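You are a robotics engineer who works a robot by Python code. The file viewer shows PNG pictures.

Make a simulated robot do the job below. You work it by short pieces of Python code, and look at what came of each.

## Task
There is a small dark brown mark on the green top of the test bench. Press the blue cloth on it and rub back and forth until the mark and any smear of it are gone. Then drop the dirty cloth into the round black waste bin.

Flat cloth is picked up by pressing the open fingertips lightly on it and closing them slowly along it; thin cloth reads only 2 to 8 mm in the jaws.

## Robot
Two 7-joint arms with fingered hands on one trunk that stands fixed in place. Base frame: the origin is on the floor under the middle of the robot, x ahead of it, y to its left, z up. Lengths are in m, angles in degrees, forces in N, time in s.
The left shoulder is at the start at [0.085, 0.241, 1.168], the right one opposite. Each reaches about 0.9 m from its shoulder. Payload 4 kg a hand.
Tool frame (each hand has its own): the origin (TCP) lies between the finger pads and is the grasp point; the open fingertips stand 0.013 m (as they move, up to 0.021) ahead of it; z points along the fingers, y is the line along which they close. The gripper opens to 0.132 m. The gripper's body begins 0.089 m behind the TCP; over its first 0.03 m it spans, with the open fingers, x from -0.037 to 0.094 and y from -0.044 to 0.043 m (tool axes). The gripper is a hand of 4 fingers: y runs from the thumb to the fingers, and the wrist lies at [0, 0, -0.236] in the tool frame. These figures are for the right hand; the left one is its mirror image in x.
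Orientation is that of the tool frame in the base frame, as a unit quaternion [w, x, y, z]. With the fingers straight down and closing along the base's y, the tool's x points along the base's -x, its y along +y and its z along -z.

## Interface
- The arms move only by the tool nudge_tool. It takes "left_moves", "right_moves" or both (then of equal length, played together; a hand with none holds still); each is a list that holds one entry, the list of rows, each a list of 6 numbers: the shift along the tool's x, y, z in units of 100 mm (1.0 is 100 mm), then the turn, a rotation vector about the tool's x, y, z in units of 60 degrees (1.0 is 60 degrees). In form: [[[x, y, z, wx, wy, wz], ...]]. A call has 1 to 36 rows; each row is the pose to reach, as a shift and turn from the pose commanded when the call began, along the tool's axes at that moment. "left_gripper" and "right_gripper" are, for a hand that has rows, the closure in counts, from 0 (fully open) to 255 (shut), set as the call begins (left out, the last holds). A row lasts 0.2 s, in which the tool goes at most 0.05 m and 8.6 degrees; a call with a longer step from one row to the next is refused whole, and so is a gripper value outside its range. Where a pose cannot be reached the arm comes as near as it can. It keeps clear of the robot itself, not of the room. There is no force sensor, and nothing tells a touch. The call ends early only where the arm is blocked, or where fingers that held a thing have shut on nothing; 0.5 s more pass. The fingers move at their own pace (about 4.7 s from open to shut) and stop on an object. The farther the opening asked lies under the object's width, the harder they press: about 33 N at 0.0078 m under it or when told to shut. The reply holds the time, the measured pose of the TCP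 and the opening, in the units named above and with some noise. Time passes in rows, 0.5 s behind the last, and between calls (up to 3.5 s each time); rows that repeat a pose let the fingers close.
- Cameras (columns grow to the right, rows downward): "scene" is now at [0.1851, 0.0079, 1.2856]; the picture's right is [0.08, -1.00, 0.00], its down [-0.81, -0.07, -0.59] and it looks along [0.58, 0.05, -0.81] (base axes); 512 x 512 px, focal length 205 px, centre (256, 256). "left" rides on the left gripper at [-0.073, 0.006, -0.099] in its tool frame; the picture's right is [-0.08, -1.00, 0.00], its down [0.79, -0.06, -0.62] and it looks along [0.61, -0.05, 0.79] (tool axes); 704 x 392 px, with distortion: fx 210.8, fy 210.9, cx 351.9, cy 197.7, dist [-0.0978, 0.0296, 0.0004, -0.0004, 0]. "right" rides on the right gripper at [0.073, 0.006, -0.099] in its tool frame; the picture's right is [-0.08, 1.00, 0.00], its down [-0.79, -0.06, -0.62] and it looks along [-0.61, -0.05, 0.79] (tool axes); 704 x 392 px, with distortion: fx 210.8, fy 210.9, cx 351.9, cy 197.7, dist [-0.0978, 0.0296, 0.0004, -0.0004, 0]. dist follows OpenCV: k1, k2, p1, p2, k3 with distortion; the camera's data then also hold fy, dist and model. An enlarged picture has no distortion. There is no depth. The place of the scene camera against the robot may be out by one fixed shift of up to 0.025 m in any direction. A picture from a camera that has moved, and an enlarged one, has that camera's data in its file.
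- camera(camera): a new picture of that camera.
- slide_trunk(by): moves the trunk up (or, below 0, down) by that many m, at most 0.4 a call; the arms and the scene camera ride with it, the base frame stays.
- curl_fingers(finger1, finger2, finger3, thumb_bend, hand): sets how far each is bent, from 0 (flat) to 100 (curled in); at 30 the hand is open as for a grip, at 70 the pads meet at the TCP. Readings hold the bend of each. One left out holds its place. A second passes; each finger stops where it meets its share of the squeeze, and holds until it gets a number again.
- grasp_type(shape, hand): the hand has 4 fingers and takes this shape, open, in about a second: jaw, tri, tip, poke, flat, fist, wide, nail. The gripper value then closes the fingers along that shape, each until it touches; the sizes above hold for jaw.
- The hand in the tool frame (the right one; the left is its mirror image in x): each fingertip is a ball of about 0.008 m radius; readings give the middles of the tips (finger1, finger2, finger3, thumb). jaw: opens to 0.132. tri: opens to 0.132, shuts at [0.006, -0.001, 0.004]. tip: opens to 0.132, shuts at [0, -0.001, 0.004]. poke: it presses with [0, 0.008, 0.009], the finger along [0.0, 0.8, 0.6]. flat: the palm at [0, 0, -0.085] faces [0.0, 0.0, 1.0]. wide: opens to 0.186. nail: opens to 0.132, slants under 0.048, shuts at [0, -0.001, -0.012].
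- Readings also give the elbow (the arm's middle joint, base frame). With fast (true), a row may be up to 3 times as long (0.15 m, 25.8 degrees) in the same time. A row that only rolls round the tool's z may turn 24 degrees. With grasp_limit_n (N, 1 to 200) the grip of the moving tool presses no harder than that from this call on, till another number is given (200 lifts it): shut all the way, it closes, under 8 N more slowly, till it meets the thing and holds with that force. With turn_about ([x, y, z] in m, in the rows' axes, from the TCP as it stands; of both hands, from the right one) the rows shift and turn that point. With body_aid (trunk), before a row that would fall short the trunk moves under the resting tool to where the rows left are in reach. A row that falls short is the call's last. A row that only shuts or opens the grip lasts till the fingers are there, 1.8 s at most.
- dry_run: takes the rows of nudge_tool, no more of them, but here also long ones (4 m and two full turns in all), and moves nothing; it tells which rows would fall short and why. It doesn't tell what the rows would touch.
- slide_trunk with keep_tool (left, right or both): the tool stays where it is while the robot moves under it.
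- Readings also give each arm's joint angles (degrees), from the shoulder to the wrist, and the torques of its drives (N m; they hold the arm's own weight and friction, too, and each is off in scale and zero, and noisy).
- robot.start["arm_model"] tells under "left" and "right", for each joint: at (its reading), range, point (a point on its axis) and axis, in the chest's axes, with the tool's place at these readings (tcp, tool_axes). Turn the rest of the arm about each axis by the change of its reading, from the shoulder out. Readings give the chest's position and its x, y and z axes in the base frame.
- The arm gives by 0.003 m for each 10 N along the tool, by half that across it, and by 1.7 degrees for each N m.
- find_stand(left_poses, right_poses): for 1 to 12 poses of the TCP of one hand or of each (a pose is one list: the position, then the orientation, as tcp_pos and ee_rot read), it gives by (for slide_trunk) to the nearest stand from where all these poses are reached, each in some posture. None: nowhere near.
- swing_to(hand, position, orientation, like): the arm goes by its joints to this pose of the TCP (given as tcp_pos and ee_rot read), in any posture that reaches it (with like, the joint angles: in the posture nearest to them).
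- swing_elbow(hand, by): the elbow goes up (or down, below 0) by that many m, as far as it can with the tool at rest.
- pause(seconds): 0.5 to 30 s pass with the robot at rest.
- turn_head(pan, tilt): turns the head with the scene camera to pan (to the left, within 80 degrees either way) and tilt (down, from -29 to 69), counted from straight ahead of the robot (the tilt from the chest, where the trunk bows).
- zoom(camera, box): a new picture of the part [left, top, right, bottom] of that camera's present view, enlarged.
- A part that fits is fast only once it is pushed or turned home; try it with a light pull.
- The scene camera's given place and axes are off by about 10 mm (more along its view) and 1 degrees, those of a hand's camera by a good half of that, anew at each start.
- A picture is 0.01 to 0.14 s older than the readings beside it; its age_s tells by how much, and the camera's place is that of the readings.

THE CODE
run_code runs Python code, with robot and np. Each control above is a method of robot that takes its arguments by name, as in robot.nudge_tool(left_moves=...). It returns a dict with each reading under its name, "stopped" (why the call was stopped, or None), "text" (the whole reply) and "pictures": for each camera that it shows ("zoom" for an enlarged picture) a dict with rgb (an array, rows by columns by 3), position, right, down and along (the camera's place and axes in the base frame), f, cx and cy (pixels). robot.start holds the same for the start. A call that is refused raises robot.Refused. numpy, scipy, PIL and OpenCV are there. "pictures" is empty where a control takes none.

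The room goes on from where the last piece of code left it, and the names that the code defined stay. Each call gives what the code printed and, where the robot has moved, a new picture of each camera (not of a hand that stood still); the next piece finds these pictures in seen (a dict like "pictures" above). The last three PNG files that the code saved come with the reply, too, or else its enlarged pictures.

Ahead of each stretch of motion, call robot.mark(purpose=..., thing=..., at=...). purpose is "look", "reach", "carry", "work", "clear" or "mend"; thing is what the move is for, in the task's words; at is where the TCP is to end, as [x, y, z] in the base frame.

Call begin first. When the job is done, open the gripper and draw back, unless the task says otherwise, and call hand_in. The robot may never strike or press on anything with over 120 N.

Request:
begin()

```text
The code runs in /workdir/runs/start0.
time_s: 0.0
left_tcp_pos: [0.5227, 0.0959, 1.0038]
left_ee_rot: [0.0, 0.0, 1.0, 0.0]
left_width: 0.1317
left_shape: jaw
left_bend: [30.0, 30.0, 30.0, 30.0]
left_fingertips: [[-0.023, 0.0739, 0.0046], [0.0004, 0.0741, 0.0051], [0.022, 0.0742, 0.0055], [0.0001, -0.0754, 0.0048]]
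left_joint angles: [156.2, -11.1, 14.7, 100.9, 2.1, -46.0, 106.8]
left_joint torques: [14.11, 4.15, 0.1, -4.91, -0.04, 0.01, 0.11]
left_elbow: [0.2877, 0.167, 1.439]
right_tcp_pos: [0.5124, -0.3971, 1.0317]
right_ee_rot: [0.0, 0.001, 1.0, 0.0]
right_width: 0.1319
right_shape: jaw
right_bend: [30.0, 30.0, 30.0, 30.0]
right_fingertips: [[0.0229, 0.074, 0.0064], [-0.0002, 0.0735, 0.0052], [-0.0233, 0.0739, 0.0048], [0.0, -0.0749, 0.0036]]
right_joint angles: [159.0, 48.3, 19.4, 101.0, 124.2, 70.0, 112.6]
right_joint torques: [16.67, -11.28, 6.49, -3.48, 0.02, -0.09, 0.0]
right_elbow: [0.2227, -0.4918, 1.3621]
trunk travel left (down, up): [-0.181, 0.17]
chest position: [0.065, 0.0002, 1.1701]
chest axes: [[0.9911, -0.0004, -0.1335], [0.0004, 1.0, 0.0], [0.1335, 0.0, 0.9911]]
head pan, tilt: [4.7, 54.2]
at 0 s; pictures: scene, right, left
```

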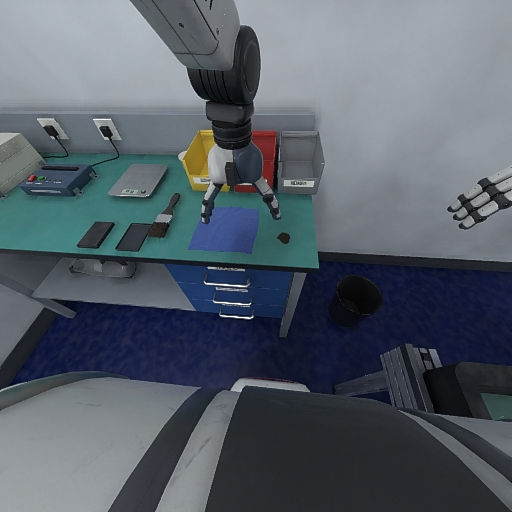

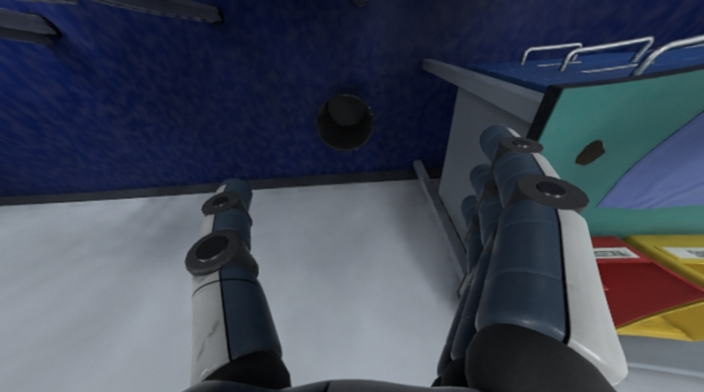

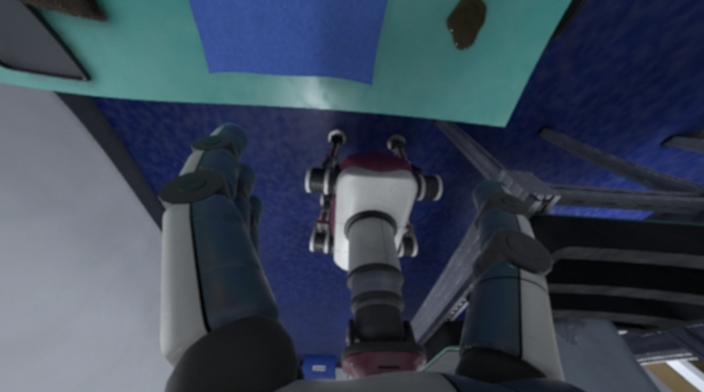

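```python
import json
s=robot.start
for k,v in s.items():
    if k not in('pictures','text'): print(k, v)
for c,p in s['pictures'].items():
    print(c,{k:v for k,v in p.items() if k!='rgb'})
z=robot.zoom(camera='scene',box=[180,170,330,290])
Z1=z['pictures']['zoom']
print({k:v for k,v in Z1.items() if k!='rgb'}, Z1['rgb'].shape)
z=robot.zoom(camera='scene',box=[290,230,420,360])
Z2=z['pictures']['zoom']
```

```text
stopped None
time_s 0.0
left_tcp_pos [0.5227, 0.0959, 1.0038]
left_ee_rot [0.0, 0.0, 1.0, 0.0]
left_width 0.1317
left_shape jaw
left_bend [30.0, 30.0, 30.0, 30.0]
left_fingertips [[-0.023, 0.0739, 0.0046], [0.0004, 0.0741, 0.0051], [0.022, 0.0742, 0.0055], [0.0001, -0.0754, 0.0048]]
left_joint angles [156.2, -11.1, 14.7, 100.9, 2.1, -46.0, 106.8]
left_joint torques [14.11, 4.15, 0.1, -4.91, -0.04, 0.01, 0.11]
left_elbow [0.2877, 0.167, 1.439]
right_tcp_pos [0.5124, -0.3971, 1.0317]
right_ee_rot [0.0, 0.001, 1.0, 0.0]
right_width 0.1319
right_shape jaw
right_bend [30.0, 30.0, 30.0, 30.0]
right_fingertips [[0.0229, 0.074, 0.0064], [-0.0002, 0.0735, 0.0052], [-0.0233, 0.0739, 0.0048], [0.0, -0.0749, 0.0036]]
right_joint angles [159.0, 48.3, 19.4, 101.0, 124.2, 70.0, 112.6]
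right_joint torques [16.67, -11.28, 6.49, -3.48, 0.02, -0.09, 0.0]
right_elbow [0.2227, -0.4918, 1.3621]
trunk travel left (down, up) [-0.181, 0.17]
chest position [0.065, 0.0002, 1.1701]
chest axes [[0.9911, -0.0004, -0.1335], [0.0004, 1.0, 0.0], [0.1335, 0.0, 0.9911]]
head pan, tilt [4.7, 54.2]
arm_model {'left': {'at': [156.21, -11.07, 14.72, 100.92, 2.06, -45.96, 106.83], 'range': [[-66.0, 170.0], [-23.0, 147.0], [-147.0, 147.0], [2.0, 144.0], [-164.0, 164.0], [-115.0, 115.0], [-172.0, 172.0]], 'point': [[0.02, 0.1702, 0.0], [0.02, 0.2412, 0.0], [0.0608, 0.2214, 0.0925], [0.1822, 0.1677, 0.295], [0.2775, 0.1394, 0.2588], [0.4444, 0.0945, 0.1302], [0.4518, 0.0945, 0.0757]], 'axis': [[0.0, -1.0, 0.0], [-0.915, 0.0, 0.4034], [-0.3959, 0.1921, -0.898], [0.3074, 0.9492, 0.0675], [-0.7747, 0.2085, 0.597], [-0.2874, -0.957, -0.0387], [-0.1336, 0.0, 0.991]], 'slides': [False, False, False, False, False, False, False], 'tcp': [0.476, 0.0945, -0.1041], 'tool_axes': [[-0.991, 0.0004, -0.1336], [0.0004, 1.0, 0.0], [0.1336, 0.0, -0.991]]}, 'right': {'at': [159.01, 48.33, 19.43, 101.05, 124.17, 70.04, 112.56], 'range': [[-66.0, 170.0], [-23.0, 147.0], [-147.0, 147.0], [2.0, 144.0], [-164.0, 164.0], [-115.0, 115.0], [-172.0, 172.0]], 'point': [[0.02, -0.1702, 0.0], [0.02, -0.2412, 0.0], [0.0445, -0.3181, 0.0639], [0.1312, -0.4909, 0.2098], [0.2358, -0.4754, 0.2051], [0.431, -0.3978, 0.1571], [0.4383, -0.3978, 0.1026]], 'axis': [[0.0, -1.0, 0.0], [0.9337, 0.0, -0.3582], [0.2381, -0.747, 0.6207], [-0.0582, 0.6269, 0.7769], [0.9059, 0.3602, -0.2228], [-0.3798, 0.9237, -0.051], [0.1331, 0.0001, -0.9911]], 'slides': [False, False, False, False, False, False, False], 'tcp': [0.4624, -0.3978, -0.0771], 'tool_axes': [[-0.9911, 0.0005, -0.1331], [0.0005, 1.0, 0.0001], [0.1331, 0.0001, -0.9911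]]}}
scene {'position': array([0.1851, 0.0079, 1.2856]), 'right': array([ 0.0822, -0.9966,  0.    ]), 'down': array([-0.808 , -0.0667, -0.5855]), 'along': array([ 0.5835,  0.0481, -0.8107]), 'f': 205.0, 'cx': 256.0, 'cy': 256.0, 'age_s': 0.124}
right {'position': array([ 0.4382, -0.3915,  1.1316]), 'right': array([ 7.800e-02,  9.969e-01, -5.000e-04]), 'down': array([ 0.7847, -0.0612,  0.6169]), 'along': array([ 0.615 , -0.0486, -0.787 ]), 'f': 210.8, 'cx': 351.9, 'cy': 197.7, 'fy': 210.9, 'dist': array([-0.0978,  0.0296,  0.0004, -0.0004,  0.    ]), 'model': 'radial', 'age_s': 0.098}
left {'position': array([0.5963, 0.0999, 1.101 ]), 'right': array([ 0.0774, -0.997 ,  0.    ]), 'down': array([-0.785 , -0.061 ,  0.6164]), 'along': array([-0.6146, -0.0477, -0.7874]), 'f': 210.8, 'cx': 351.9, 'cy': 197.7, 'fy': 210.9, 'dist': array([-0.0978,  0.0296,  0.0004, -0.0004,  0.    ]), 'model': 'radial', 'age_s': 0.104}
{'position': array([0.1851, 0.0079, 1.2856]), 'right': array([ 0.0822, -0.9966,  0.    ]), 'down': array([-0.808 , -0.0667, -0.5855]), 'along': array([ 0.5835,  0.0481, -0.8107]), 'f': 699.7, 'cx': 259.4, 'cy': 344.7, 'age_s': 0.124} (512, 512, 3)
at 0 s; pictures: 002_zoom.png, 003_zoom.png
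```

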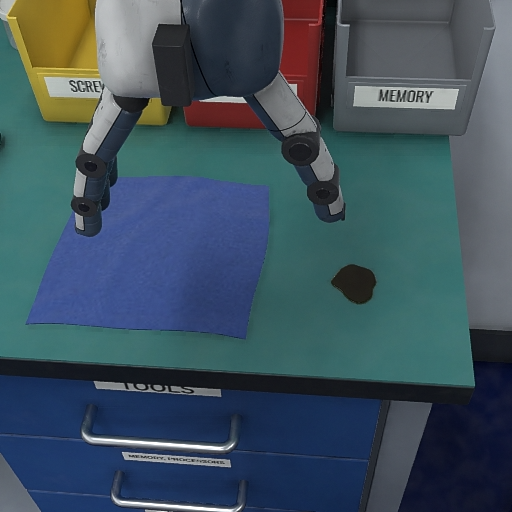

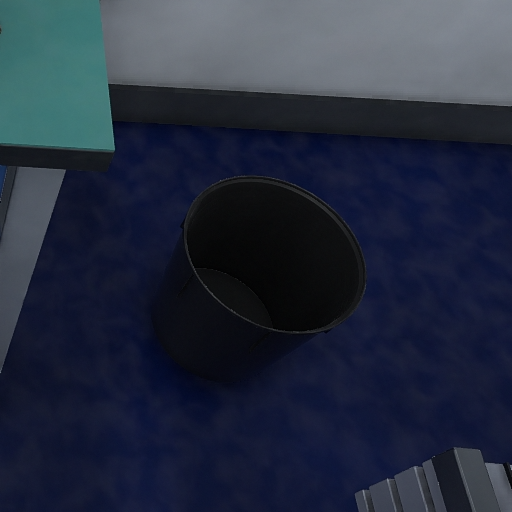

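```python
z=robot.zoom(camera='left',box=[180,0,600,160]); ZL=z['pictures']['zoom']
print({k:v for k,v in ZL.items() if k!='rgb'}, ZL['rgb'].shape)
z=robot.zoom(camera='right',box=[500,40,704,240]); ZR=z['pictures']['zoom']
print({k:v for k,v in ZR.items() if k!='rgb'}, ZR['rgb'].shape)
z=robot.zoom(camera='right',box=[290,70,400,180]); ZRb=z['pictures']['zoom']
print({k:v for k,v in ZRb.items() if k!='rgb'}, ZRb['rgb'].shape)
```

```text
{'position': array([0.5963, 0.0999, 1.101 ]), 'right': array([ 0.0774, -0.997 ,  0.    ]), 'down': array([-0.785 , -0.061 ,  0.6164]), 'along': array([-0.6146, -0.0477, -0.7874]), 'f': 324.7, 'cx': 287.4, 'cy': 389.8, 'age_s': 0.104} (390, 704, 3)
{'position': array([ 0.4382, -0.3915,  1.1316]), 'right': array([ 7.800e-02,  9.969e-01, -5.000e-04]), 'down': array([ 0.7847, -0.0612,  0.6169]), 'along': array([ 0.615 , -0.0486, -0.787 ]), 'f': 379.8, 'cx': -114.8, 'cy': 307.7, 'age_s': 0.098} (390, 704, 3)
{'position': array([ 0.4382, -0.3915,  1.1316]), 'right': array([ 7.800e-02,  9.969e-01, -5.000e-04]), 'down': array([ 0.7847, -0.0612,  0.6169]), 'along': array([ 0.615 , -0.0486, -0.787 ]), 'f': 712.9, 'cx': 376.4, 'cy': 450.1, 'age_s': 0.098} (390, 704, 3)
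at 0 s; pictures: 004_zoom.png, 005_zoom.png, 006_zoom.png
```

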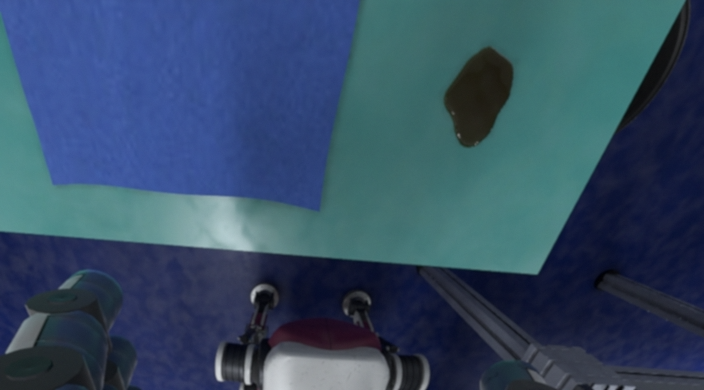

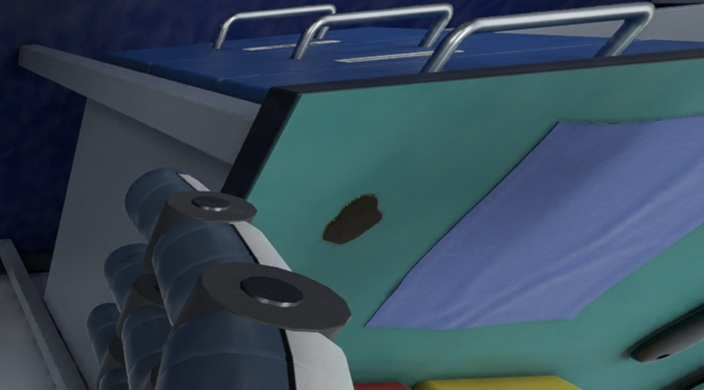

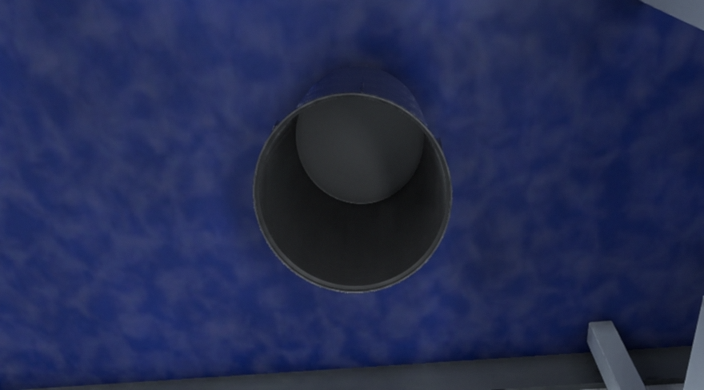

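```python
import cv2
from PIL import Image
def ray(p,u,v):
    if 'dist' in p:
        K=np.array([[p['f'],0,p['cx']],[0,p['fy'],p['cy']],[0,0,1]])
        x,y=cv2.undistortPoints(np.array([[[u,v]]],float),K,np.array(p['dist']))[0,0]
    else:
        x=(u-p['cx'])/p['f']; y=(v-p['cy'])/p['f']
    d=np.array(p['along'])+x*np.array(p['right'])+y*np.array(p['down'])
    return np.array(p['position']),d/np.linalg.norm(d)
def tri(*rs):
    A=np.zeros((3,3));b=np.zeros(3)
    for o,d in rs:
        M=np.eye(3)-np.outer(d,d);A+=M;b+=M@o
    x=np.linalg.solve(A,b)
    return x.round(4),[round(float(np.linalg.norm(np.cross(x-o,d))),4) for o,d in rs]
def onz(p,u,v,z):
    o,d=ray(p,u,v);return (o+d*(z-o[2])/d[2]).round(4)
def proj(p,X):
    d=np.array(X)-p['position'];x=d@p['right']/(d@p['along']);y=d@p['down']/(d@p['along'])
    if 'dist' in p:
        k1,k2,p1,p2,k3=p['dist'];r2=x*x+y*y;s=1+k1*r2+k2*r2*r2
        x,y=x*s+2*p1*x*y+p2*(r2+2*x*x),y*s+p1*(r2+2*y*y)+2*p2*x*y
    return np.array([p['cx']+p['f']*x,p['cy']+p['f']*y])
pts={'corner':((474,386),(538,274),(301,93)),'clothFR':((246,338),(320,210),(559,122)),'mark':((355,283),(480,96),(353,219))}
for k,(a,b,c) in pts.items():
    A,B,C=ray(Z1,*a),ray(ZL,*b),ray(ZR,*c)
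    print(k,'all',tri(A,B,C),'LR',tri(B,C),'SL',tri(A,B),'SR',tri(A,C))
print('clothFL',tri(ray(Z1,26,323),ray(ZL,53,184)))
print('clothBR',tri(ray(Z1,269,186),ray(ZR,366,326)))
print('bin',tri(ray(Z2,274,255),ray(ZRb,352,192)))
```

```text
corner all (array([ 0.5059, -0.1228,  0.8267]), [0.0188, 0.0152, 0.0148]) LR (array([ 0.5143, -0.1103,  0.8321]), [0.0089, 0.0089]) SL (array([ 0.5122, -0.1443,  0.7924]), [0.0004, 0.0004]) SR (array([ 0.4921, -0.1271,  0.8436]), [0.0119, 0.0119])
clothFR all (array([0.5393, 0.0642, 0.8289]), [0.0232, 0.0173, 0.0164]) LR (array([0.5467, 0.0759, 0.8378]), [0.0097, 0.0097]) SL (array([0.5498, 0.059 , 0.7845]), [0.0091, 0.0091]) SR (array([0.5213, 0.0481, 0.8485]), [0.0132, 0.0132])
mark all (array([ 0.6083, -0.0259,  0.8277]), [0.0233, 0.0182, 0.0152]) LR (array([ 0.6155, -0.0122,  0.8356]), [0.009, 0.009]) SL (array([ 0.6319, -0.0449,  0.7741]), [0.0029, 0.0029]) SR (array([ 0.5861, -0.0384,  0.8466]), [0.0121, 0.0121])
clothFL (array([0.5511, 0.2624, 0.798 ]), [0.0174, 0.0174])
clothBR (array([0.6986, 0.0413, 0.8501]), [0.0134, 0.0134])
bin (array([ 0.6615, -0.4421,  0.3915]), [0.0176, 0.0176])
at 0 s; pictures: none, as the robot has not moved
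```

```python
from scipy.spatial.transform import Rotation as Rot
def RM(q): return Rot.from_quat([q[1],q[2],q[3],q[0]]).as_matrix()
def tips(r,h): return np.array(r[h+'_tcp_pos'])+np.array(r[h+'_fingertips'])@RM(r[h+'_ee_rot']).T
def draw(p,Xs,name,rad=0.008,sc=1):
    im=cv2.resize(p['rgb'].copy(),None,fx=sc,fy=sc,interpolation=cv2.INTER_CUBIC)
    for X in Xs:
        u=proj(p,X);d=(np.array(X)-p['position'])@p['along']
        cv2.circle(im,(int(round((u[0])*sc)),int(round((u[1])*sc))),max(1,int(round(rad*p['f']/d*sc))),(255,0,0),1)
    Image.fromarray(im).save(name)
Z3=robot.zoom(camera='scene',box=[195,160,290,255])['pictures']['zoom']
draw(Z3,tips(s,'left'),'a.png',sc=2)
Z4=robot.zoom(camera='scene',box=[427,160,512,245])['pictures']['zoom']
draw(Z4,tips(s,'right'),'b.png',sc=2)
draw(s['pictures']['left'],tips(s,'left'),'c.png',sc=2)
print([proj(Z3,X) for X in tips(s,'left')]);print([proj(Z4,X) for X in tips(s,'right')])
```

```text
[array([  5.71592659, 187.5256727 ]), array([ -9.43370697, 226.02607659]), array([-24.08141901, 263.58300378]), array([367.82626375, 245.65858976])]
[array([145.26134287, 341.18799311]), array([115.02491355, 286.92238896]), array([ 81.96498356, 237.91774781]), array([626.3469377 , 310.87059003])]
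at 0 s; pictures: a.png, b.png, c.png
```

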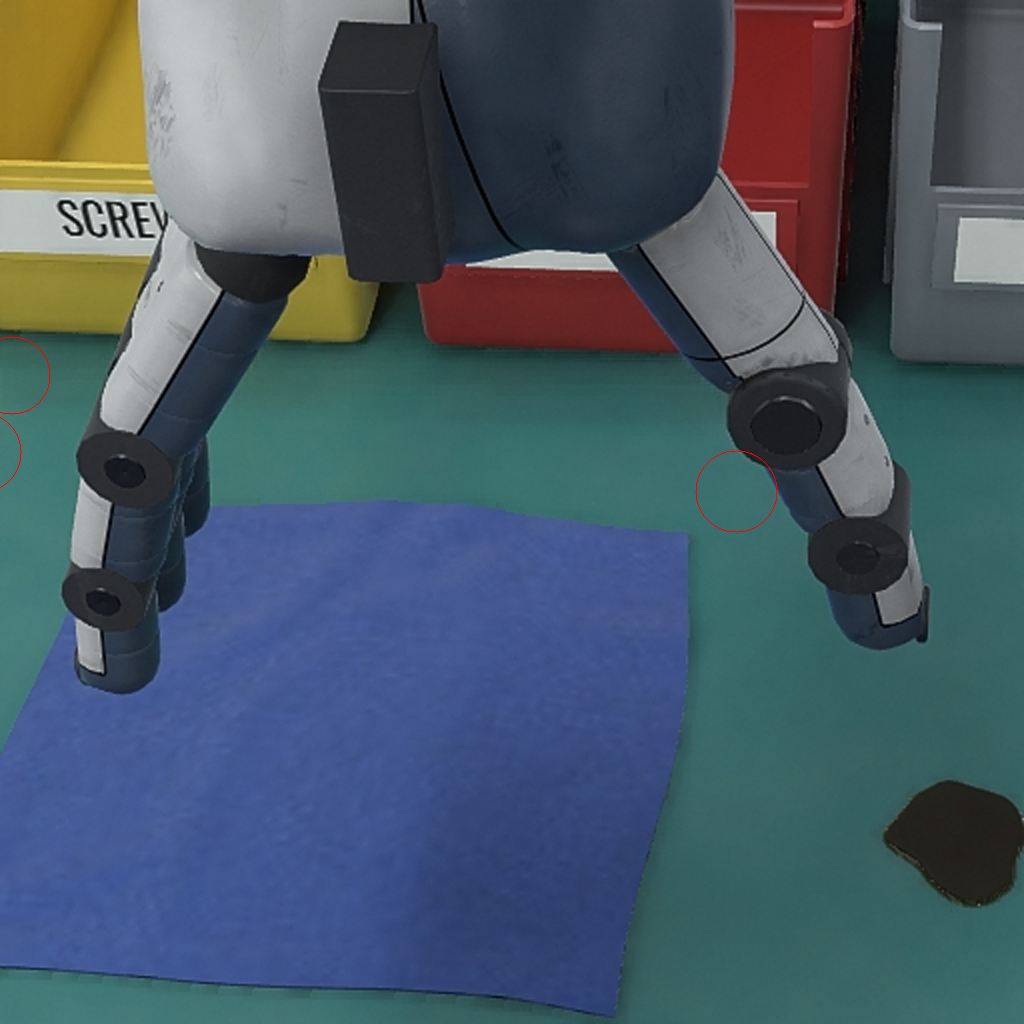

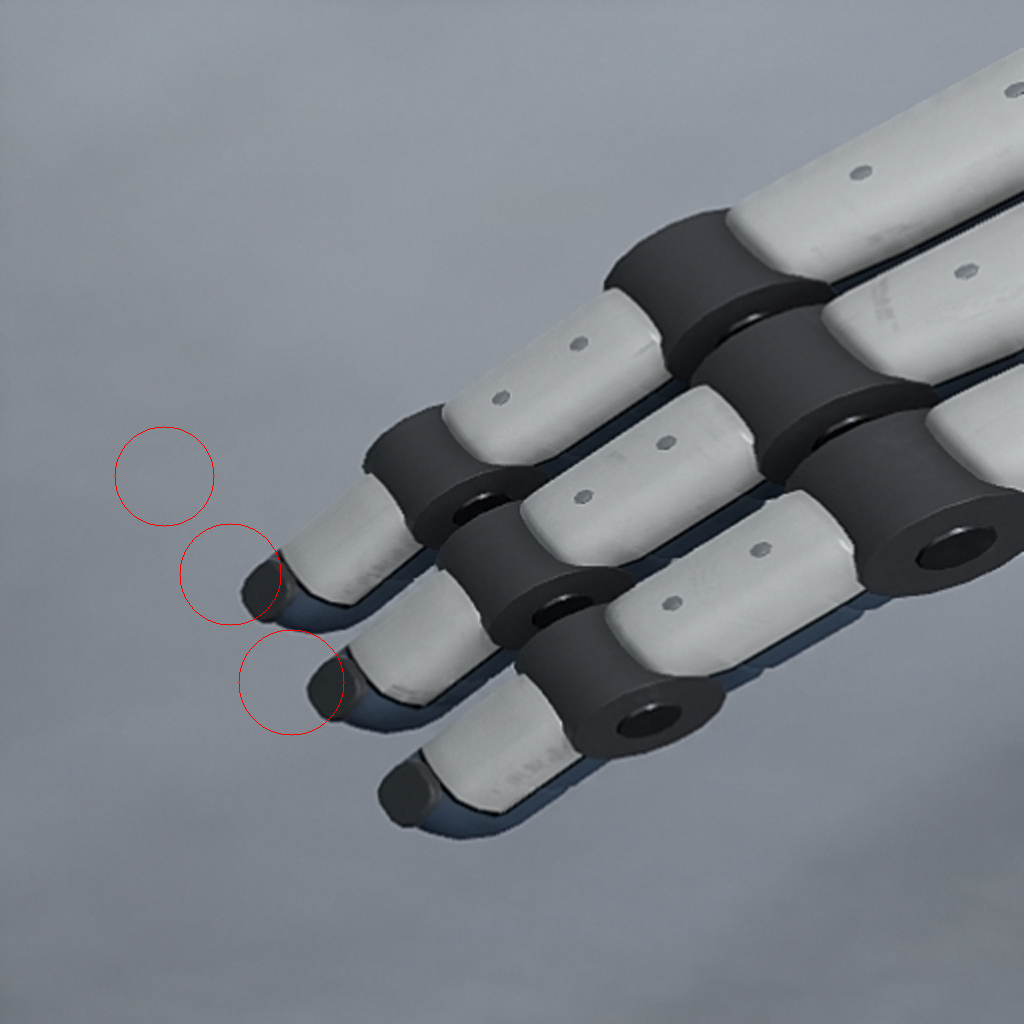

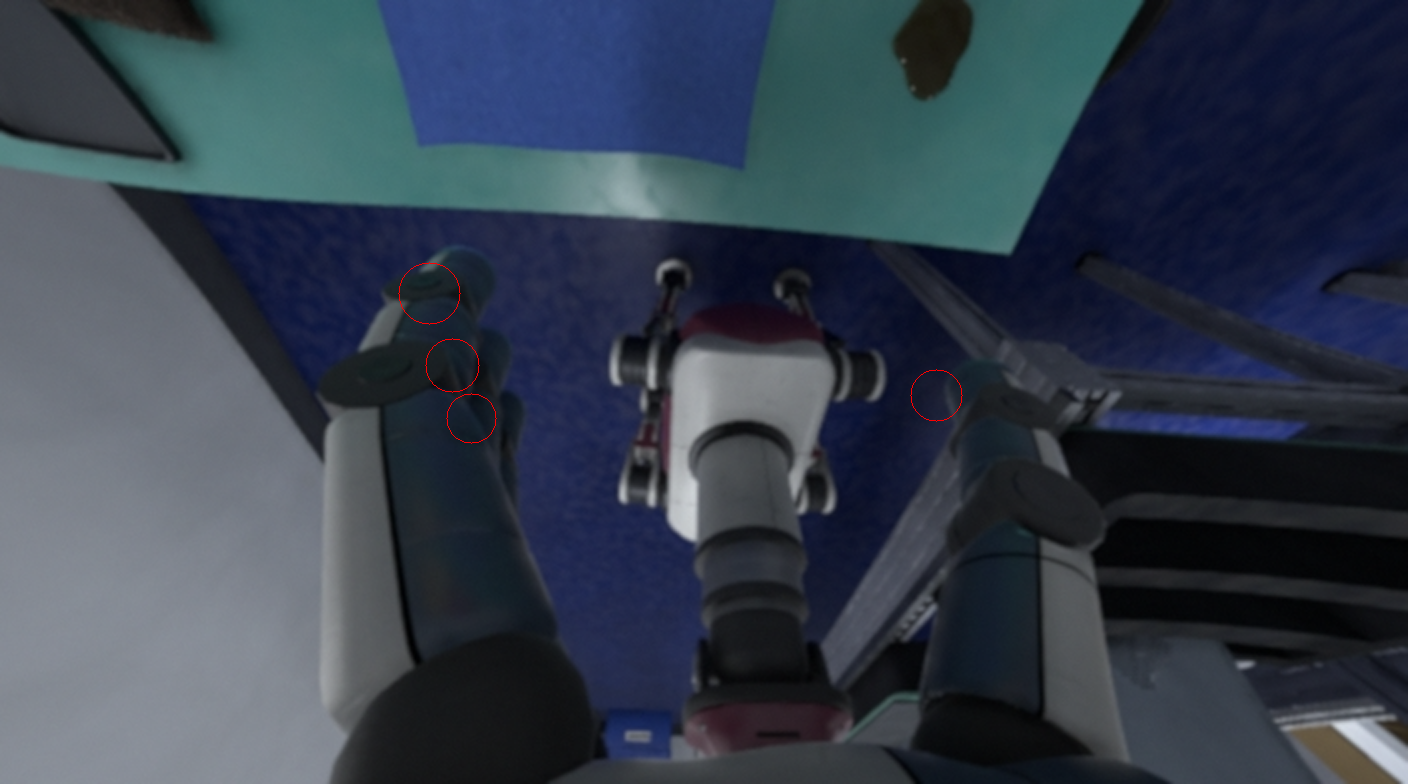

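```python
def gam(p,g=0.55):
    q=dict(p);q['rgb']=(255*(p['rgb']/255.)**g).astype(np.uint8);return q
ZLf=robot.zoom(camera='left',box=[180,100,540,260])['pictures']['zoom']
ZRf=robot.zoom(camera='right',box=[180,100,540,260])['pictures']['zoom']
draw(gam(ZLf),tips(s,'left'),'a.png',sc=2)
draw(gam(ZRf),tips(s,'right'),'b.png',sc=2)
draw(gam(s['pictures']['scene'],0.7),[],'c.png',sc=2)
```

```text
at 0 s; pictures: a.png, b.png, c.png
```

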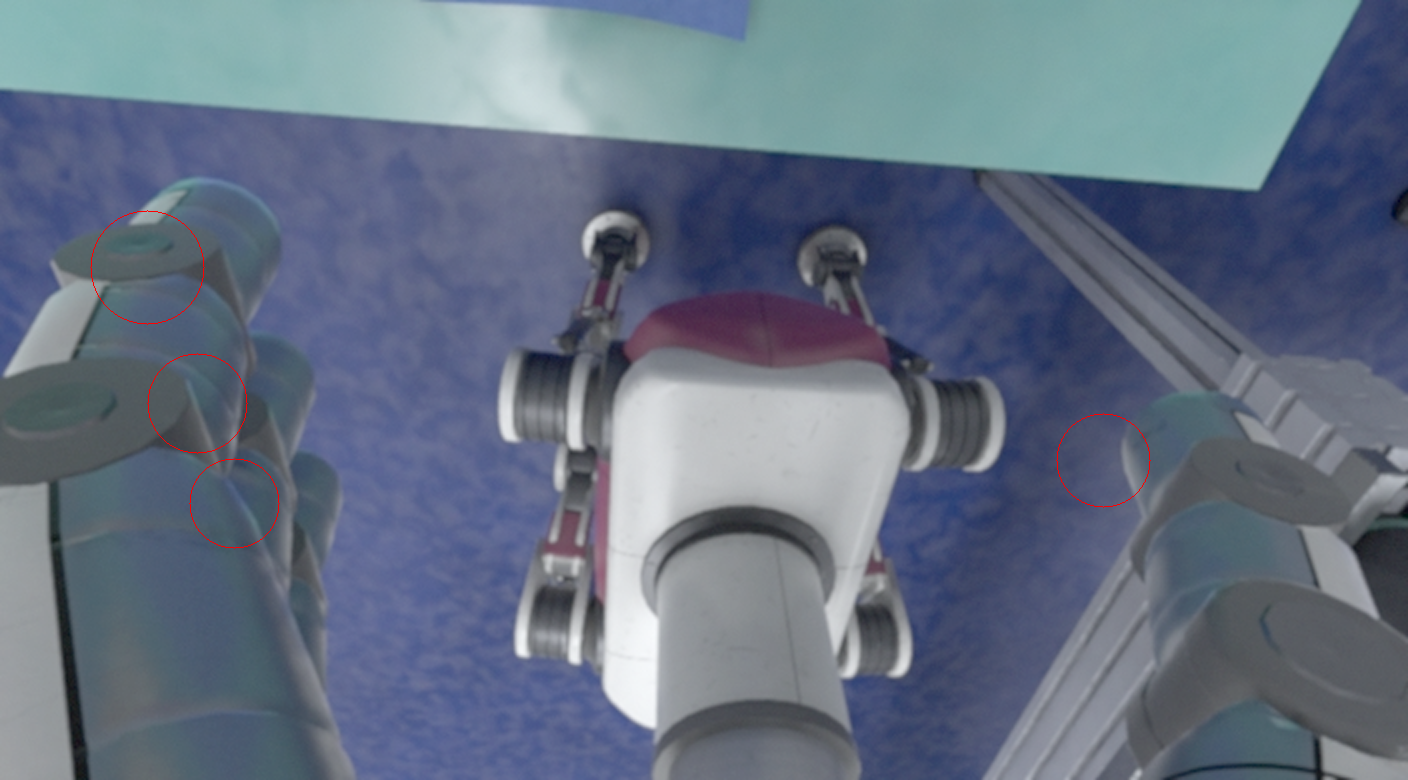

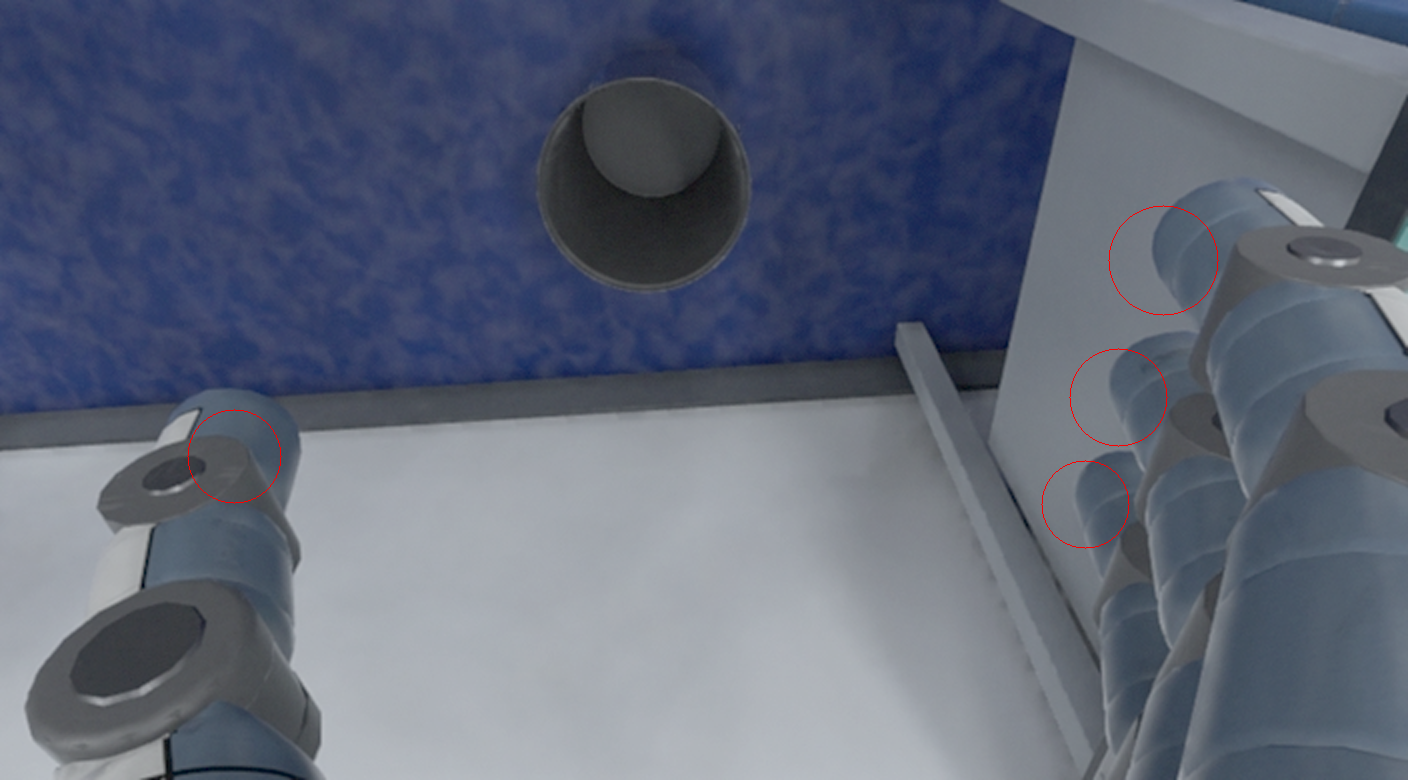

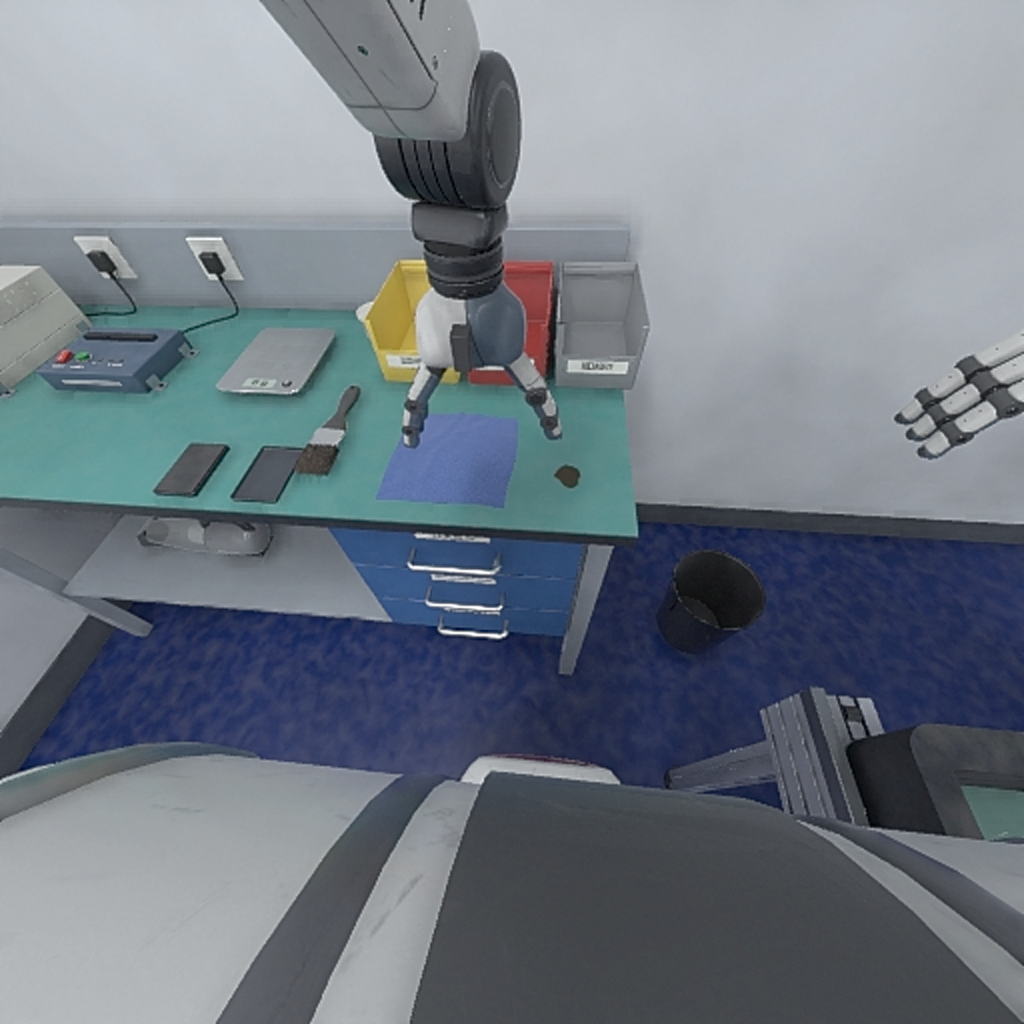

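```python
from scipy.optimize import least_squares
RL0=RM(s['left_ee_rot']);RR0=RM(s['right_ee_rot'])
def corr(p,c6,Rt=np.eye(3)):
    q=dict(p);dR=Rot.from_rotvec(Rt@c6[3:]).as_matrix()
    q['position']=np.array(p['position'])+Rt@c6[:3]
    for k in('right','down','along'): q[k]=dR@np.array(p[k])
    return q
TL,TR=tips(s,'left'),tips(s,'right')
I3=np.eye(3)
known=[] # cam idx, pic, Rt, X, uv, sigma
for X,uv in zip(TL,[(216,240),(262,385),(296,498),(1177,440)]): known.append((1,ZLf,RL0,X,np.array(uv)/2,4))
for X,uv in zip(TR,[(1218,241),(1163,382),(1123,496),(246,436)]): known.append((2,ZRf,RR0,X,np.array(uv)/2,4))
for X,uv in zip(TL,[(173,497),(148,573),(120,655),(872,607)]): known.append((0,Z3,I3,X,np.array(uv)/2,4))
for X,uv in zip(TR,[(443,788),(368,683),(300,583)]): known.append((0,Z4,I3,X,np.array(uv)/2,5))
obs={}
for k,(a,b,c) in pts.items(): obs[k]=[(0,Z1,I3,a,1.5),(1,ZL,RL0,b,1.5),(2,ZR,RR0,c,1.5)]
obs['clothFL']=[(0,Z1,I3,(26,323),1.5),(1,ZL,RL0,(53,184),1.5)]
obs['clothBR']=[(0,Z1,I3,(269,186),1.5),(2,ZR,RR0,(366,326),1.5)]
obs['bin']=[(0,Z2,I3,(274,255),3),(2,ZRb,RR0,(352,192),3)]
top={'corner':0,'mark':0.0003,'clothFR':0.002,'clothFL':0.002,'clothBR':0.002}
def solve():
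    names=list(obs)
    X0=[tri(*[ray(o[1],*o[3]) for o in obs[n]])[0] for n in names]
    def f(v):
        C=v[:18].reshape(3,6);h=v[18];P=v[19:].reshape(-1,3);r=[]
        for i,p,Rt,X,uv,sg in known: r+=list((proj(corr(p,C[i],Rt),X)-uv)/sg)
        for n,X in zip(names,P):
            for i,p,Rt,uv,sg in obs[n]: r+=list((proj(corr(p,C[i],Rt),X)-uv)/sg)
            if n in top: r.append((X[2]-h-top[n])/0.001)
        r+=list(C[0,:3]/0.02)+list(C[0,3:]/0.017)
        for i in(1,2): r+=list(C[i,:3]/0.006)+list(C[i,3:]/0.01)
        return np.array(r)
    S=least_squares(f,np.r_[np.zeros(18),0.83,np.ravel(X0)])
    cov=np.linalg.inv(S.jac.T@S.jac)
    v=S.x;C=v[:18].reshape(3,6)
    print('cost',S.cost,len(S.fun));print(C[:,:3].round(4),np.degrees(C[:,3:]).round(2));print('h',v[18],np.sqrt(cov[18,18]))
    for n,X in zip(names,v[19:].reshape(-1,3)): print(n,X.round(4))
    print(S.fun.round(1))
    return C,v[18]
C,H=solve()
Z1c=corr(Z1,C[0])
for uv in [(26,323),(246,338),(269,186),(120,177),(332,283),(377,280),(352,264),(360,304),(335,131),(466,135),(188,126),(45,121),(0,358),(474,386),(451,140)]: print(uv,onz(Z1c,*uv,H))
```

```text
cost 9.894010368070974 83
[[ 0.0026  0.0189  0.0199]
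 [ 0.0038  0.01    0.0005]
 [-0.0037 -0.0023  0.0023]] [[ 1.46 -0.51  0.39]
 [-0.2   0.33  0.29]
 [ 0.76 -0.17  0.49]]
h 0.8210941631830353 0.0020297678919214603
corner [ 0.5141 -0.109   0.8208]
clothFR [0.5485 0.0829 0.8231]
mark [ 0.6192 -0.0102  0.8214]
clothFL [0.5509 0.279  0.8231]
clothBR [0.7445 0.079  0.8233]
bin [ 0.7187 -0.4579  0.2853]
[ 0.   0.6 -0.3  0.1 -0.5 -1.3  0.4  0.3 -0.4 -0.7  0.  -0.1  0.3 -0.2
  0.1  0.9 -0.2  0.3 -0.2  0.4  0.2 -0.5  0.4 -0.2 -0.7  0.4  0.4 -0.1
  0.2  0.   0.5  0.   0.  -0.5  0.4 -0.1 -0.3 -0.2 -0.2  0.1 -0.  -0.1
 -0.3  0.1 -0.3  0.  -0.1  0.5 -0.2  0.9 -0.   0.   0.  -0.   0.   0.
 -0.3  0.  -0.2 -0.2  0.2  0.   0.   0.   0.   0.1  0.9  1.   1.5 -0.5
  0.4  0.6  1.7  0.1 -0.4  0.6  0.5 -0.6 -0.4  0.4  1.3 -0.3  0.8]
(26, 323) [0.5524 0.2801 0.8211]
(246, 338) [0.5496 0.0828 0.8211]
(269, 186) [0.7472 0.0789 0.8211]
(120, 177) [0.7518 0.2368 0.8211]
(332, 283) [0.6181 0.0104 0.8211]
(377, 280) [ 0.6246 -0.0307  0.8211]
(352, 264) [ 0.6431 -0.0076  0.8211]
(360, 304) [ 0.5948 -0.0153  0.8211]
(335, 131) [0.8423 0.0133 0.8211]
(466, 135) [ 0.8432 -0.1294  0.8211]
(188, 126) [0.8421 0.1779 0.8211]
(45, 121) [0.8421 0.3431 0.8211]
(0, 358) [0.5133 0.2916 0.8211]
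(474, 386) [ 0.5139 -0.1083  0.8211]
(451, 140) [ 0.8336 -0.1126  0.8211]
at 0 s; pictures: none, as the robot has not moved
```

```python
def Q(R):
    q=Rot.from_matrix(R).as_quat();return [float(q[3]),float(q[0]),float(q[1]),float(q[2])]
D=np.diag([-1.,1,-1])
def ori(yaw=0,tilt=0,tdir=0):
    # tilt: fingers lean toward the azimuth tdir
    ax=np.array([np.sin(np.radians(tdir)),-np.cos(np.radians(tdir)),0])
    return Rot.from_rotvec(ax*np.radians(tilt)).as_matrix()@Rot.from_euler('z',yaw,degrees=True).as_matrix()@D
print(ori(0,20,0)[:,2])
for P in ([0.65,0.18,0.835],[0.62,0.16,0.835],[0.60,0.14,0.835]):
  for yaw in (0,45,90):
    r=robot.find_stand(right_poses=[P+Q(ori(yaw))]);print(P,yaw,r['text'][:300])
for z in (0.9,0.75):
  r=robot.find_stand(left_poses=[[0.70,-0.43,z]+Q(ori(-45,70,-47))]);print('L',z,r['text'][:300])
```

```text
[ 0.34202014  0.         -0.93969262]
[0.65, 0.18, 0.835] 0 by: None
[0.65, 0.18, 0.835] 45 by: None
[0.65, 0.18, 0.835] 90 by: None
[0.62, 0.16, 0.835] 0 by: None
[0.62, 0.16, 0.835] 45 by: None
[0.62, 0.16, 0.835] 90 by: None
[0.6, 0.14, 0.835] 0 by: None
[0.6, 0.14, 0.835] 45 by: None
[0.6, 0.14, 0.835] 90 by: None
L 0.9 by: None
L 0.75 by: None
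at 0 s; pictures: scene
```

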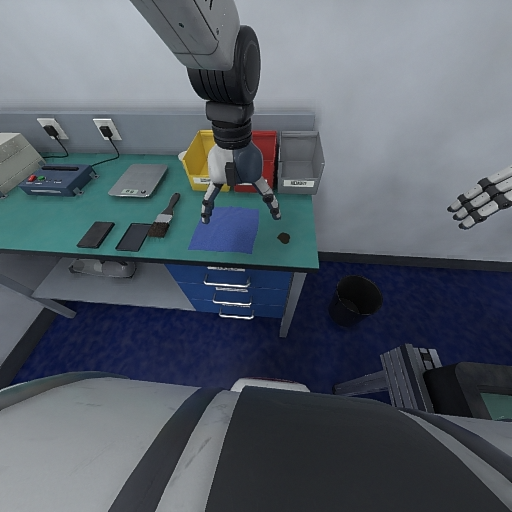

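```python
Z5=robot.zoom(camera='scene',box=[312,280,512,480])['pictures']['zoom']
Z6=robot.zoom(camera='left',box=[400,60,704,392])['pictures']['zoom']
ZM0=robot.zoom(camera='scene',box=[240,195,326,281])['pictures']['zoom']
draw(gam(Z5),[],'a.png');draw(gam(Z6),[],'b.png');draw(ZM0,[],'c.png')
```

```text
at 0 s; pictures: a.png, b.png, c.png
```

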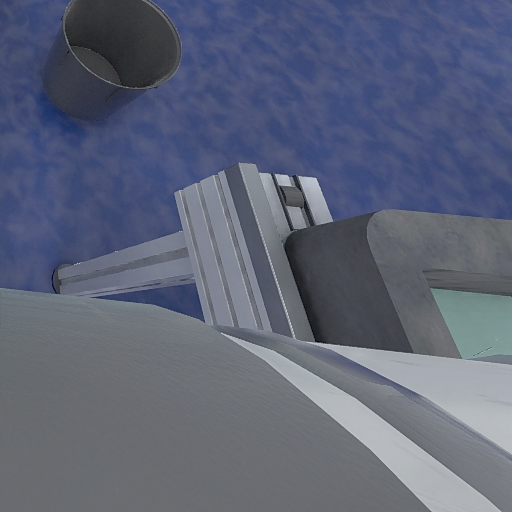

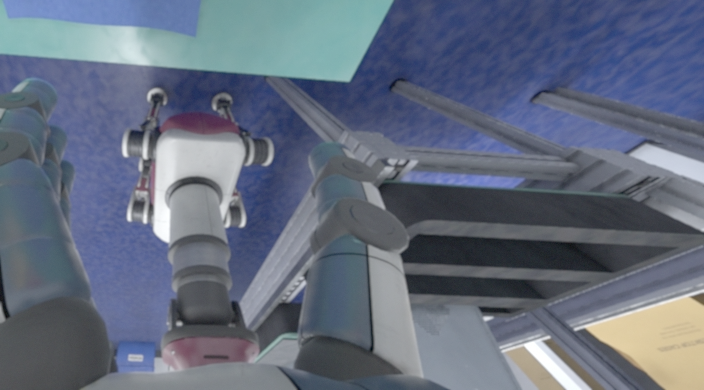

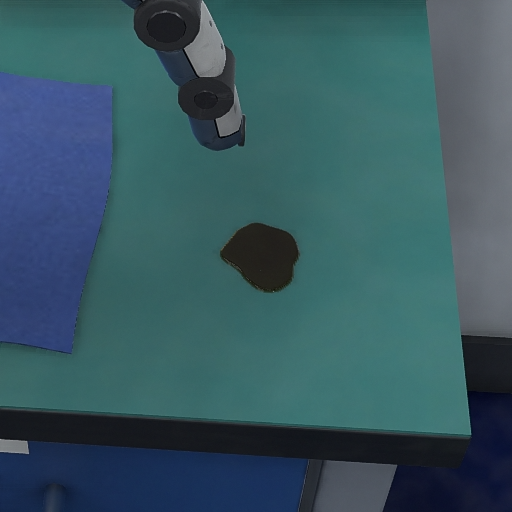

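```python
AM=s['arm_model']
def fk(h,q,r=s,full=False):
    m=AM[h];R=np.eye(3);t=np.zeros(3);pp=[]
    for i in range(7):
        a=np.array(m['axis'][i]);a/=np.linalg.norm(a);p=np.array(m['point'][i])
        pp.append(R@p+t)
        Ri=Rot.from_rotvec(a*np.radians(q[i]-m['at'][i])).as_matrix()
        t=R@(p-Ri@p)+t;R=R@Ri
    Cx=np.array(r['chest axes']).T;cp=np.array(r['chest position'])
    P=cp+Cx@(R@np.array(m['tcp'])+t);O=Cx@R@np.array(m['tool_axes']).T
    if full: return P,O,[cp+Cx@p for p in pp]
    return P,O
print(fk('left',s['left_joint angles']),fk('right',s['right_joint angles']))
def ik(h,P,O,q0=None,wo=0.2,r=s):
    m=AM[h];rg=np.array(m['range']);q0=np.array(m['at'] if q0 is None else q0,float)
    q0=np.clip(q0,rg[:,0]+1.01,rg[:,1]-1.01)
    def f(q):
        p,o=fk(h,q,r);return np.r_[p-P,wo*Rot.from_matrix(o@O.T).as_rotvec(),1e-6*(q-q0)]
    S=least_squares(f,q0,bounds=(rg[:,0]+1,rg[:,1]-1),max_nfev=100)
    return S.x.round(0),round(np.linalg.norm(S.fun[:3]),4),np.degrees(S.fun[3:6]/wo).round(1)
for P in ([0.65,0.18],[0.62,0.15],[0.60,0.13],[0.58,0.11],[0.62,-0.01],[0.66,0.03],[0.62,0.05]):
    print('R',P,ik('right',np.r_[P,0.835],ori(30),wo=0.01))
for P in ([0.65,0.18],[0.62,-0.01],[0.66,-0.01],[0.62,-0.06],[0.65,-0.06]):
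    print('L',P,ik('left',np.r_[P,0.835],ori(0),wo=0.01))
for P in ([0.65,0.18],[0.62,-0.01],[0.65,-0.06],[0.62,-0.06]):
    print('L',P,robot.find_stand(left_poses=[P+[0.835]+Q(ori(0))])['text'])
for P in ([0.62,-0.01],[0.65,0.03],[0.62,0.05],[0.58,0.11]):
    print('R',P,robot.find_stand(right_poses=[P+[0.835]+Q(ori(0))])['text'])
```

```text
(array([0.52284018, 0.09450497, 1.00332852]), array([[-1.00001541e+00,  8.25124464e-04, -4.77186175e-04],
       [ 8.25031557e-04,  9.99999814e-01,  1.84506674e-04],
       [ 4.77383160e-04,  1.84085814e-04, -1.00001556e+00]])) (array([ 0.51309828, -0.39793267,  1.03196664]), array([[-1.00004519e+00,  2.51902711e-03,  4.20710510e-05],
       [ 2.50647446e-03,  9.99997046e-01,  1.01722736e-04],
       [-4.17315464e-05,  8.77899024e-05, -1.00004813e+00]]))
R [0.65, 0.18] (array([ 87., -22.,  90.,  28.,  80.,  69., 111.]), np.float64(0.0001), array([ 10.1, -10.1,  -0. ]))
R [0.62, 0.15] (array([ 87., -22.,  89.,  28.,  82.,  80., 111.]), np.float64(0.0), array([ 2.6, -2.6, -0. ]))
R [0.6, 0.13] (array([102., -22.,  49.,  39., 128.,  68., 112.]), np.float64(0.0), array([ 0., -0., -0.]))
R [0.58, 0.11] (array([108., -17.,  47.,  55., 129.,  62., 117.]), np.float64(0.0), array([ 0., -0.,  0.]))
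R [0.62, -0.01] (array([112.,  -3.,  42.,  64., 130.,  57., 109.]), np.float64(0.0), array([ 0., -0., -0.]))
R [0.66, 0.03] (array([103., -13.,  42.,  39., 135.,  67., 100.]), np.float64(0.0), array([ 0., -0., -0.]))
R [0.62, 0.05] (array([108., -11.,  44.,  54., 131.,  61., 109.]), np.float64(0.0), array([ 0., -0., -0.]))
L [0.65, 0.18] (array([121.,  -4.,   5.,  70.,  -4., -44.,  99.]), np.float64(0.0), array([ 0., -0.,  0.]))
L [0.62, -0.01] (array([119., -21.,  13.,  61.,  -7., -49., 119.]), np.float64(0.0), array([-0., -0., -0.]))
L [0.66, -0.01] (array([111., -22.,   9.,  44.,  -4., -58., 115.]), np.float64(0.0), array([-0., -0., -0.]))
L [0.62, -0.06] (array([113., -21.,  23.,  51., -21., -56., 129.]), np.float64(0.0), array([-0., -0., -0.]))
L [0.65, -0.06] (array([106., -22.,  23.,  35., -23., -64., 125.]), np.float64(0.0), array([-0., -0., -0.]))
L [0.65, 0.18] by: -0.1
L [0.62, -0.01] by: -0.1
L [0.65, -0.06] by: -0.1
L [0.62, -0.06] by: -0.1
R [0.62, -0.01] by: -0.1
R [0.65, 0.03] by: -0.1
R [0.62, 0.05] by: 0.0
R [0.58, 0.11] by: None
at 0 s; pictures: scene
```

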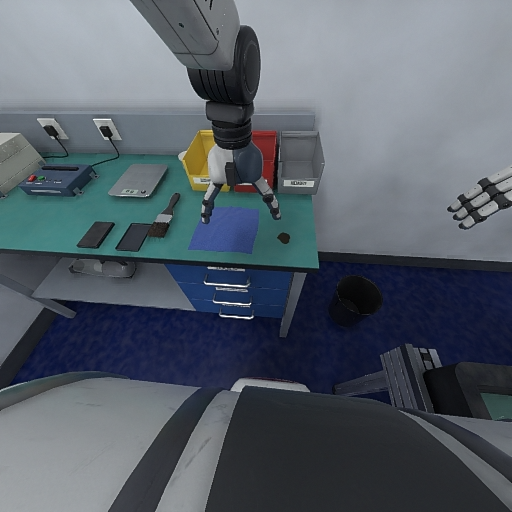

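```python
cmd={'left':(np.array(s['left_tcp_pos']),RL0),'right':(np.array(s['right_tcp_pos']),RR0)}
def rows(h,poses):
    P0,R0=cmd[h];out=[]
    for P,R in poses:
        out.append([float(x) for x in np.r_[R0.T@(np.array(P)-P0)/0.1,np.degrees(Rot.from_matrix(R0.T@R).as_rotvec())/60]])
    return [out]
r=robot.dry_run(right_moves=rows('right',[([0.58,-0.1,0.95],ori(20)),([0.58,0.11,0.835],ori(30))]));print(r['text'])
for P in ([0.60,0.14,0.835],[0.62,0.16,0.835],[0.65,0.18,0.835]):
    r=robot.dry_run(left_moves=rows('left',[([0.45,0.35,1.05],ori(0)),([0.42,0.48,1.05],ori(0))]),right_moves=rows('right',[([0.58,-0.1,0.95],ori(20)),(P,ori(30))]));print(P,r['text'])
for z in (0.85,0.75,0.65,0.55):
  for t in (0,20,40):
    print(z,t,robot.find_stand(right_poses=[[0.715,-0.458,z]+Q(ori(0,t,-19))])['text'], ik('right',np.array([0.715,-0.458,z]),ori(0,t,-19))[:2])
```

```text
right hand would fall short: row 2 (row 2: the arm would meet the other arm; short by 0.091 m and 4.0 degrees; no clear posture reaches the last pose from here; it does with the tool turned by [13.0, 8.0, 0.0] degrees about the base axes; with body_aid the robot looks for a place from which the rows are in reach)
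right fingertips at the last pose, as now bent (base frame): [[0.522, 0.162, 0.83], [0.542, 0.173, 0.83], [0.562, 0.185, 0.83], [0.617, 0.045, 0.831]]
[0.6, 0.14, 0.835] right hand would fall short: row 2 (row 2: the arm would meet the robot's body; short by 0.022 m and 1.0 degrees; no clear posture reaches the last pose from here; with body_aid the robot looks for a place from which the rows are in reach)
left fingertips at the last pose, as now bent (base frame): [[0.443, 0.553, 1.045], [0.42, 0.553, 1.045], [0.397, 0.553, 1.045], [0.42, 0.403, 1.046]]
right fingertips at the last pose, as now bent (base frame): [[0.542, 0.192, 0.83], [0.562, 0.204, 0.83], [0.582, 0.215, 0.83], [0.637, 0.075, 0.831]]
[0.62, 0.16, 0.835] right hand would fall short: row 2 (row 2: the arm would meet the robot's body; short by 0.06 m and 2.0 degrees; no clear posture reaches the last pose from here; it does with the tool turned by [29.0, -8.0, 0.0] degrees about the base axes; with body_aid the robot looks for a place from which the rows are in reach)
left fingertips at the last pose, as now bent (base frame): [[0.443, 0.553, 1.045], [0.42, 0.553, 1.045], [0.397, 0.553, 1.045], [0.42, 0.403, 1.046]]
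right fingertips at the last pose, as now bent (base frame): [[0.562, 0.212, 0.83], [0.582, 0.224, 0.83], [0.602, 0.235, 0.83], [0.657, 0.095, 0.831]]
[0.65, 0.18, 0.835] right hand would fall short: row 2 (row 2: the arm would meet the robot's body; short by 0.1 m and 3.0 degrees; no clear posture reaches the last pose from here; with body_aid the robot looks for a place from which the rows are in reach)
left fingertips at the last pose, as now bent (base frame): [[0.443, 0.553, 1.045], [0.42, 0.553, 1.045], [0.397, 0.553, 1.045], [0.42, 0.403, 1.046]]
right fingertips at the last pose, as now bent (base frame): [[0.592, 0.232, 0.83], [0.612, 0.244, 0.83], [0.632, 0.255, 0.83], [0.687, 0.115, 0.831]]
0.85 0 by: -0.1 (array([ 95.,  21.,  30.,  11., 150.,  77.,  74.]), np.float64(0.0036))
0.85 20 by: -0.1 (array([116.,  36.,  27.,  63., 121.,  38., 104.]), np.float64(0.0))
0.85 40 by: 0.0 (array([115.,  48.,  36.,  84.,  56.,  32., 155.]), np.float64(0.0))
0.75 0 by: -0.1 (array([ 85.,  21.,  37.,  11., 146.,  66.,  74.]), np.float64(0.0124))
0.75 20 by: -0.1 (array([102.,  33.,  29.,  53., 124.,  31., 100.]), np.float64(0.0))
0.75 40 by: -0.1 (array([ 98.,  44.,  42.,  73.,  44.,  28., 165.]), np.float64(0.0))
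0.65 0 by: -0.1 (array([ 77.,  20.,  30.,  11., 155.,  52.,  74.]), np.float64(0.0297))
0.65 20 by: -0.1 (array([ 80.,  25.,  37.,  27., 137.,  32.,  85.]), np.float64(0.0))
0.65 40 by: -0.1 (array([ 80.,  37.,  50.,  54.,  37.,  21., 169.]), np.float64(0.0))
0.55 0 by: None (array([ 68.,  18.,  26.,  11., 161.,  38.,  74.]), np.float64(0.0598))
0.55 20 by: -0.1 (array([ 64.,  19.,  44.,  11., 140.,  25.,  78.]), np.float64(0.032))
0.55 40 by: -0.1 (array([ 59.,  18.,  43.,  11., 115.,   5., 105.]), np.float64(0.0115))
at 0 s; pictures: scene
```

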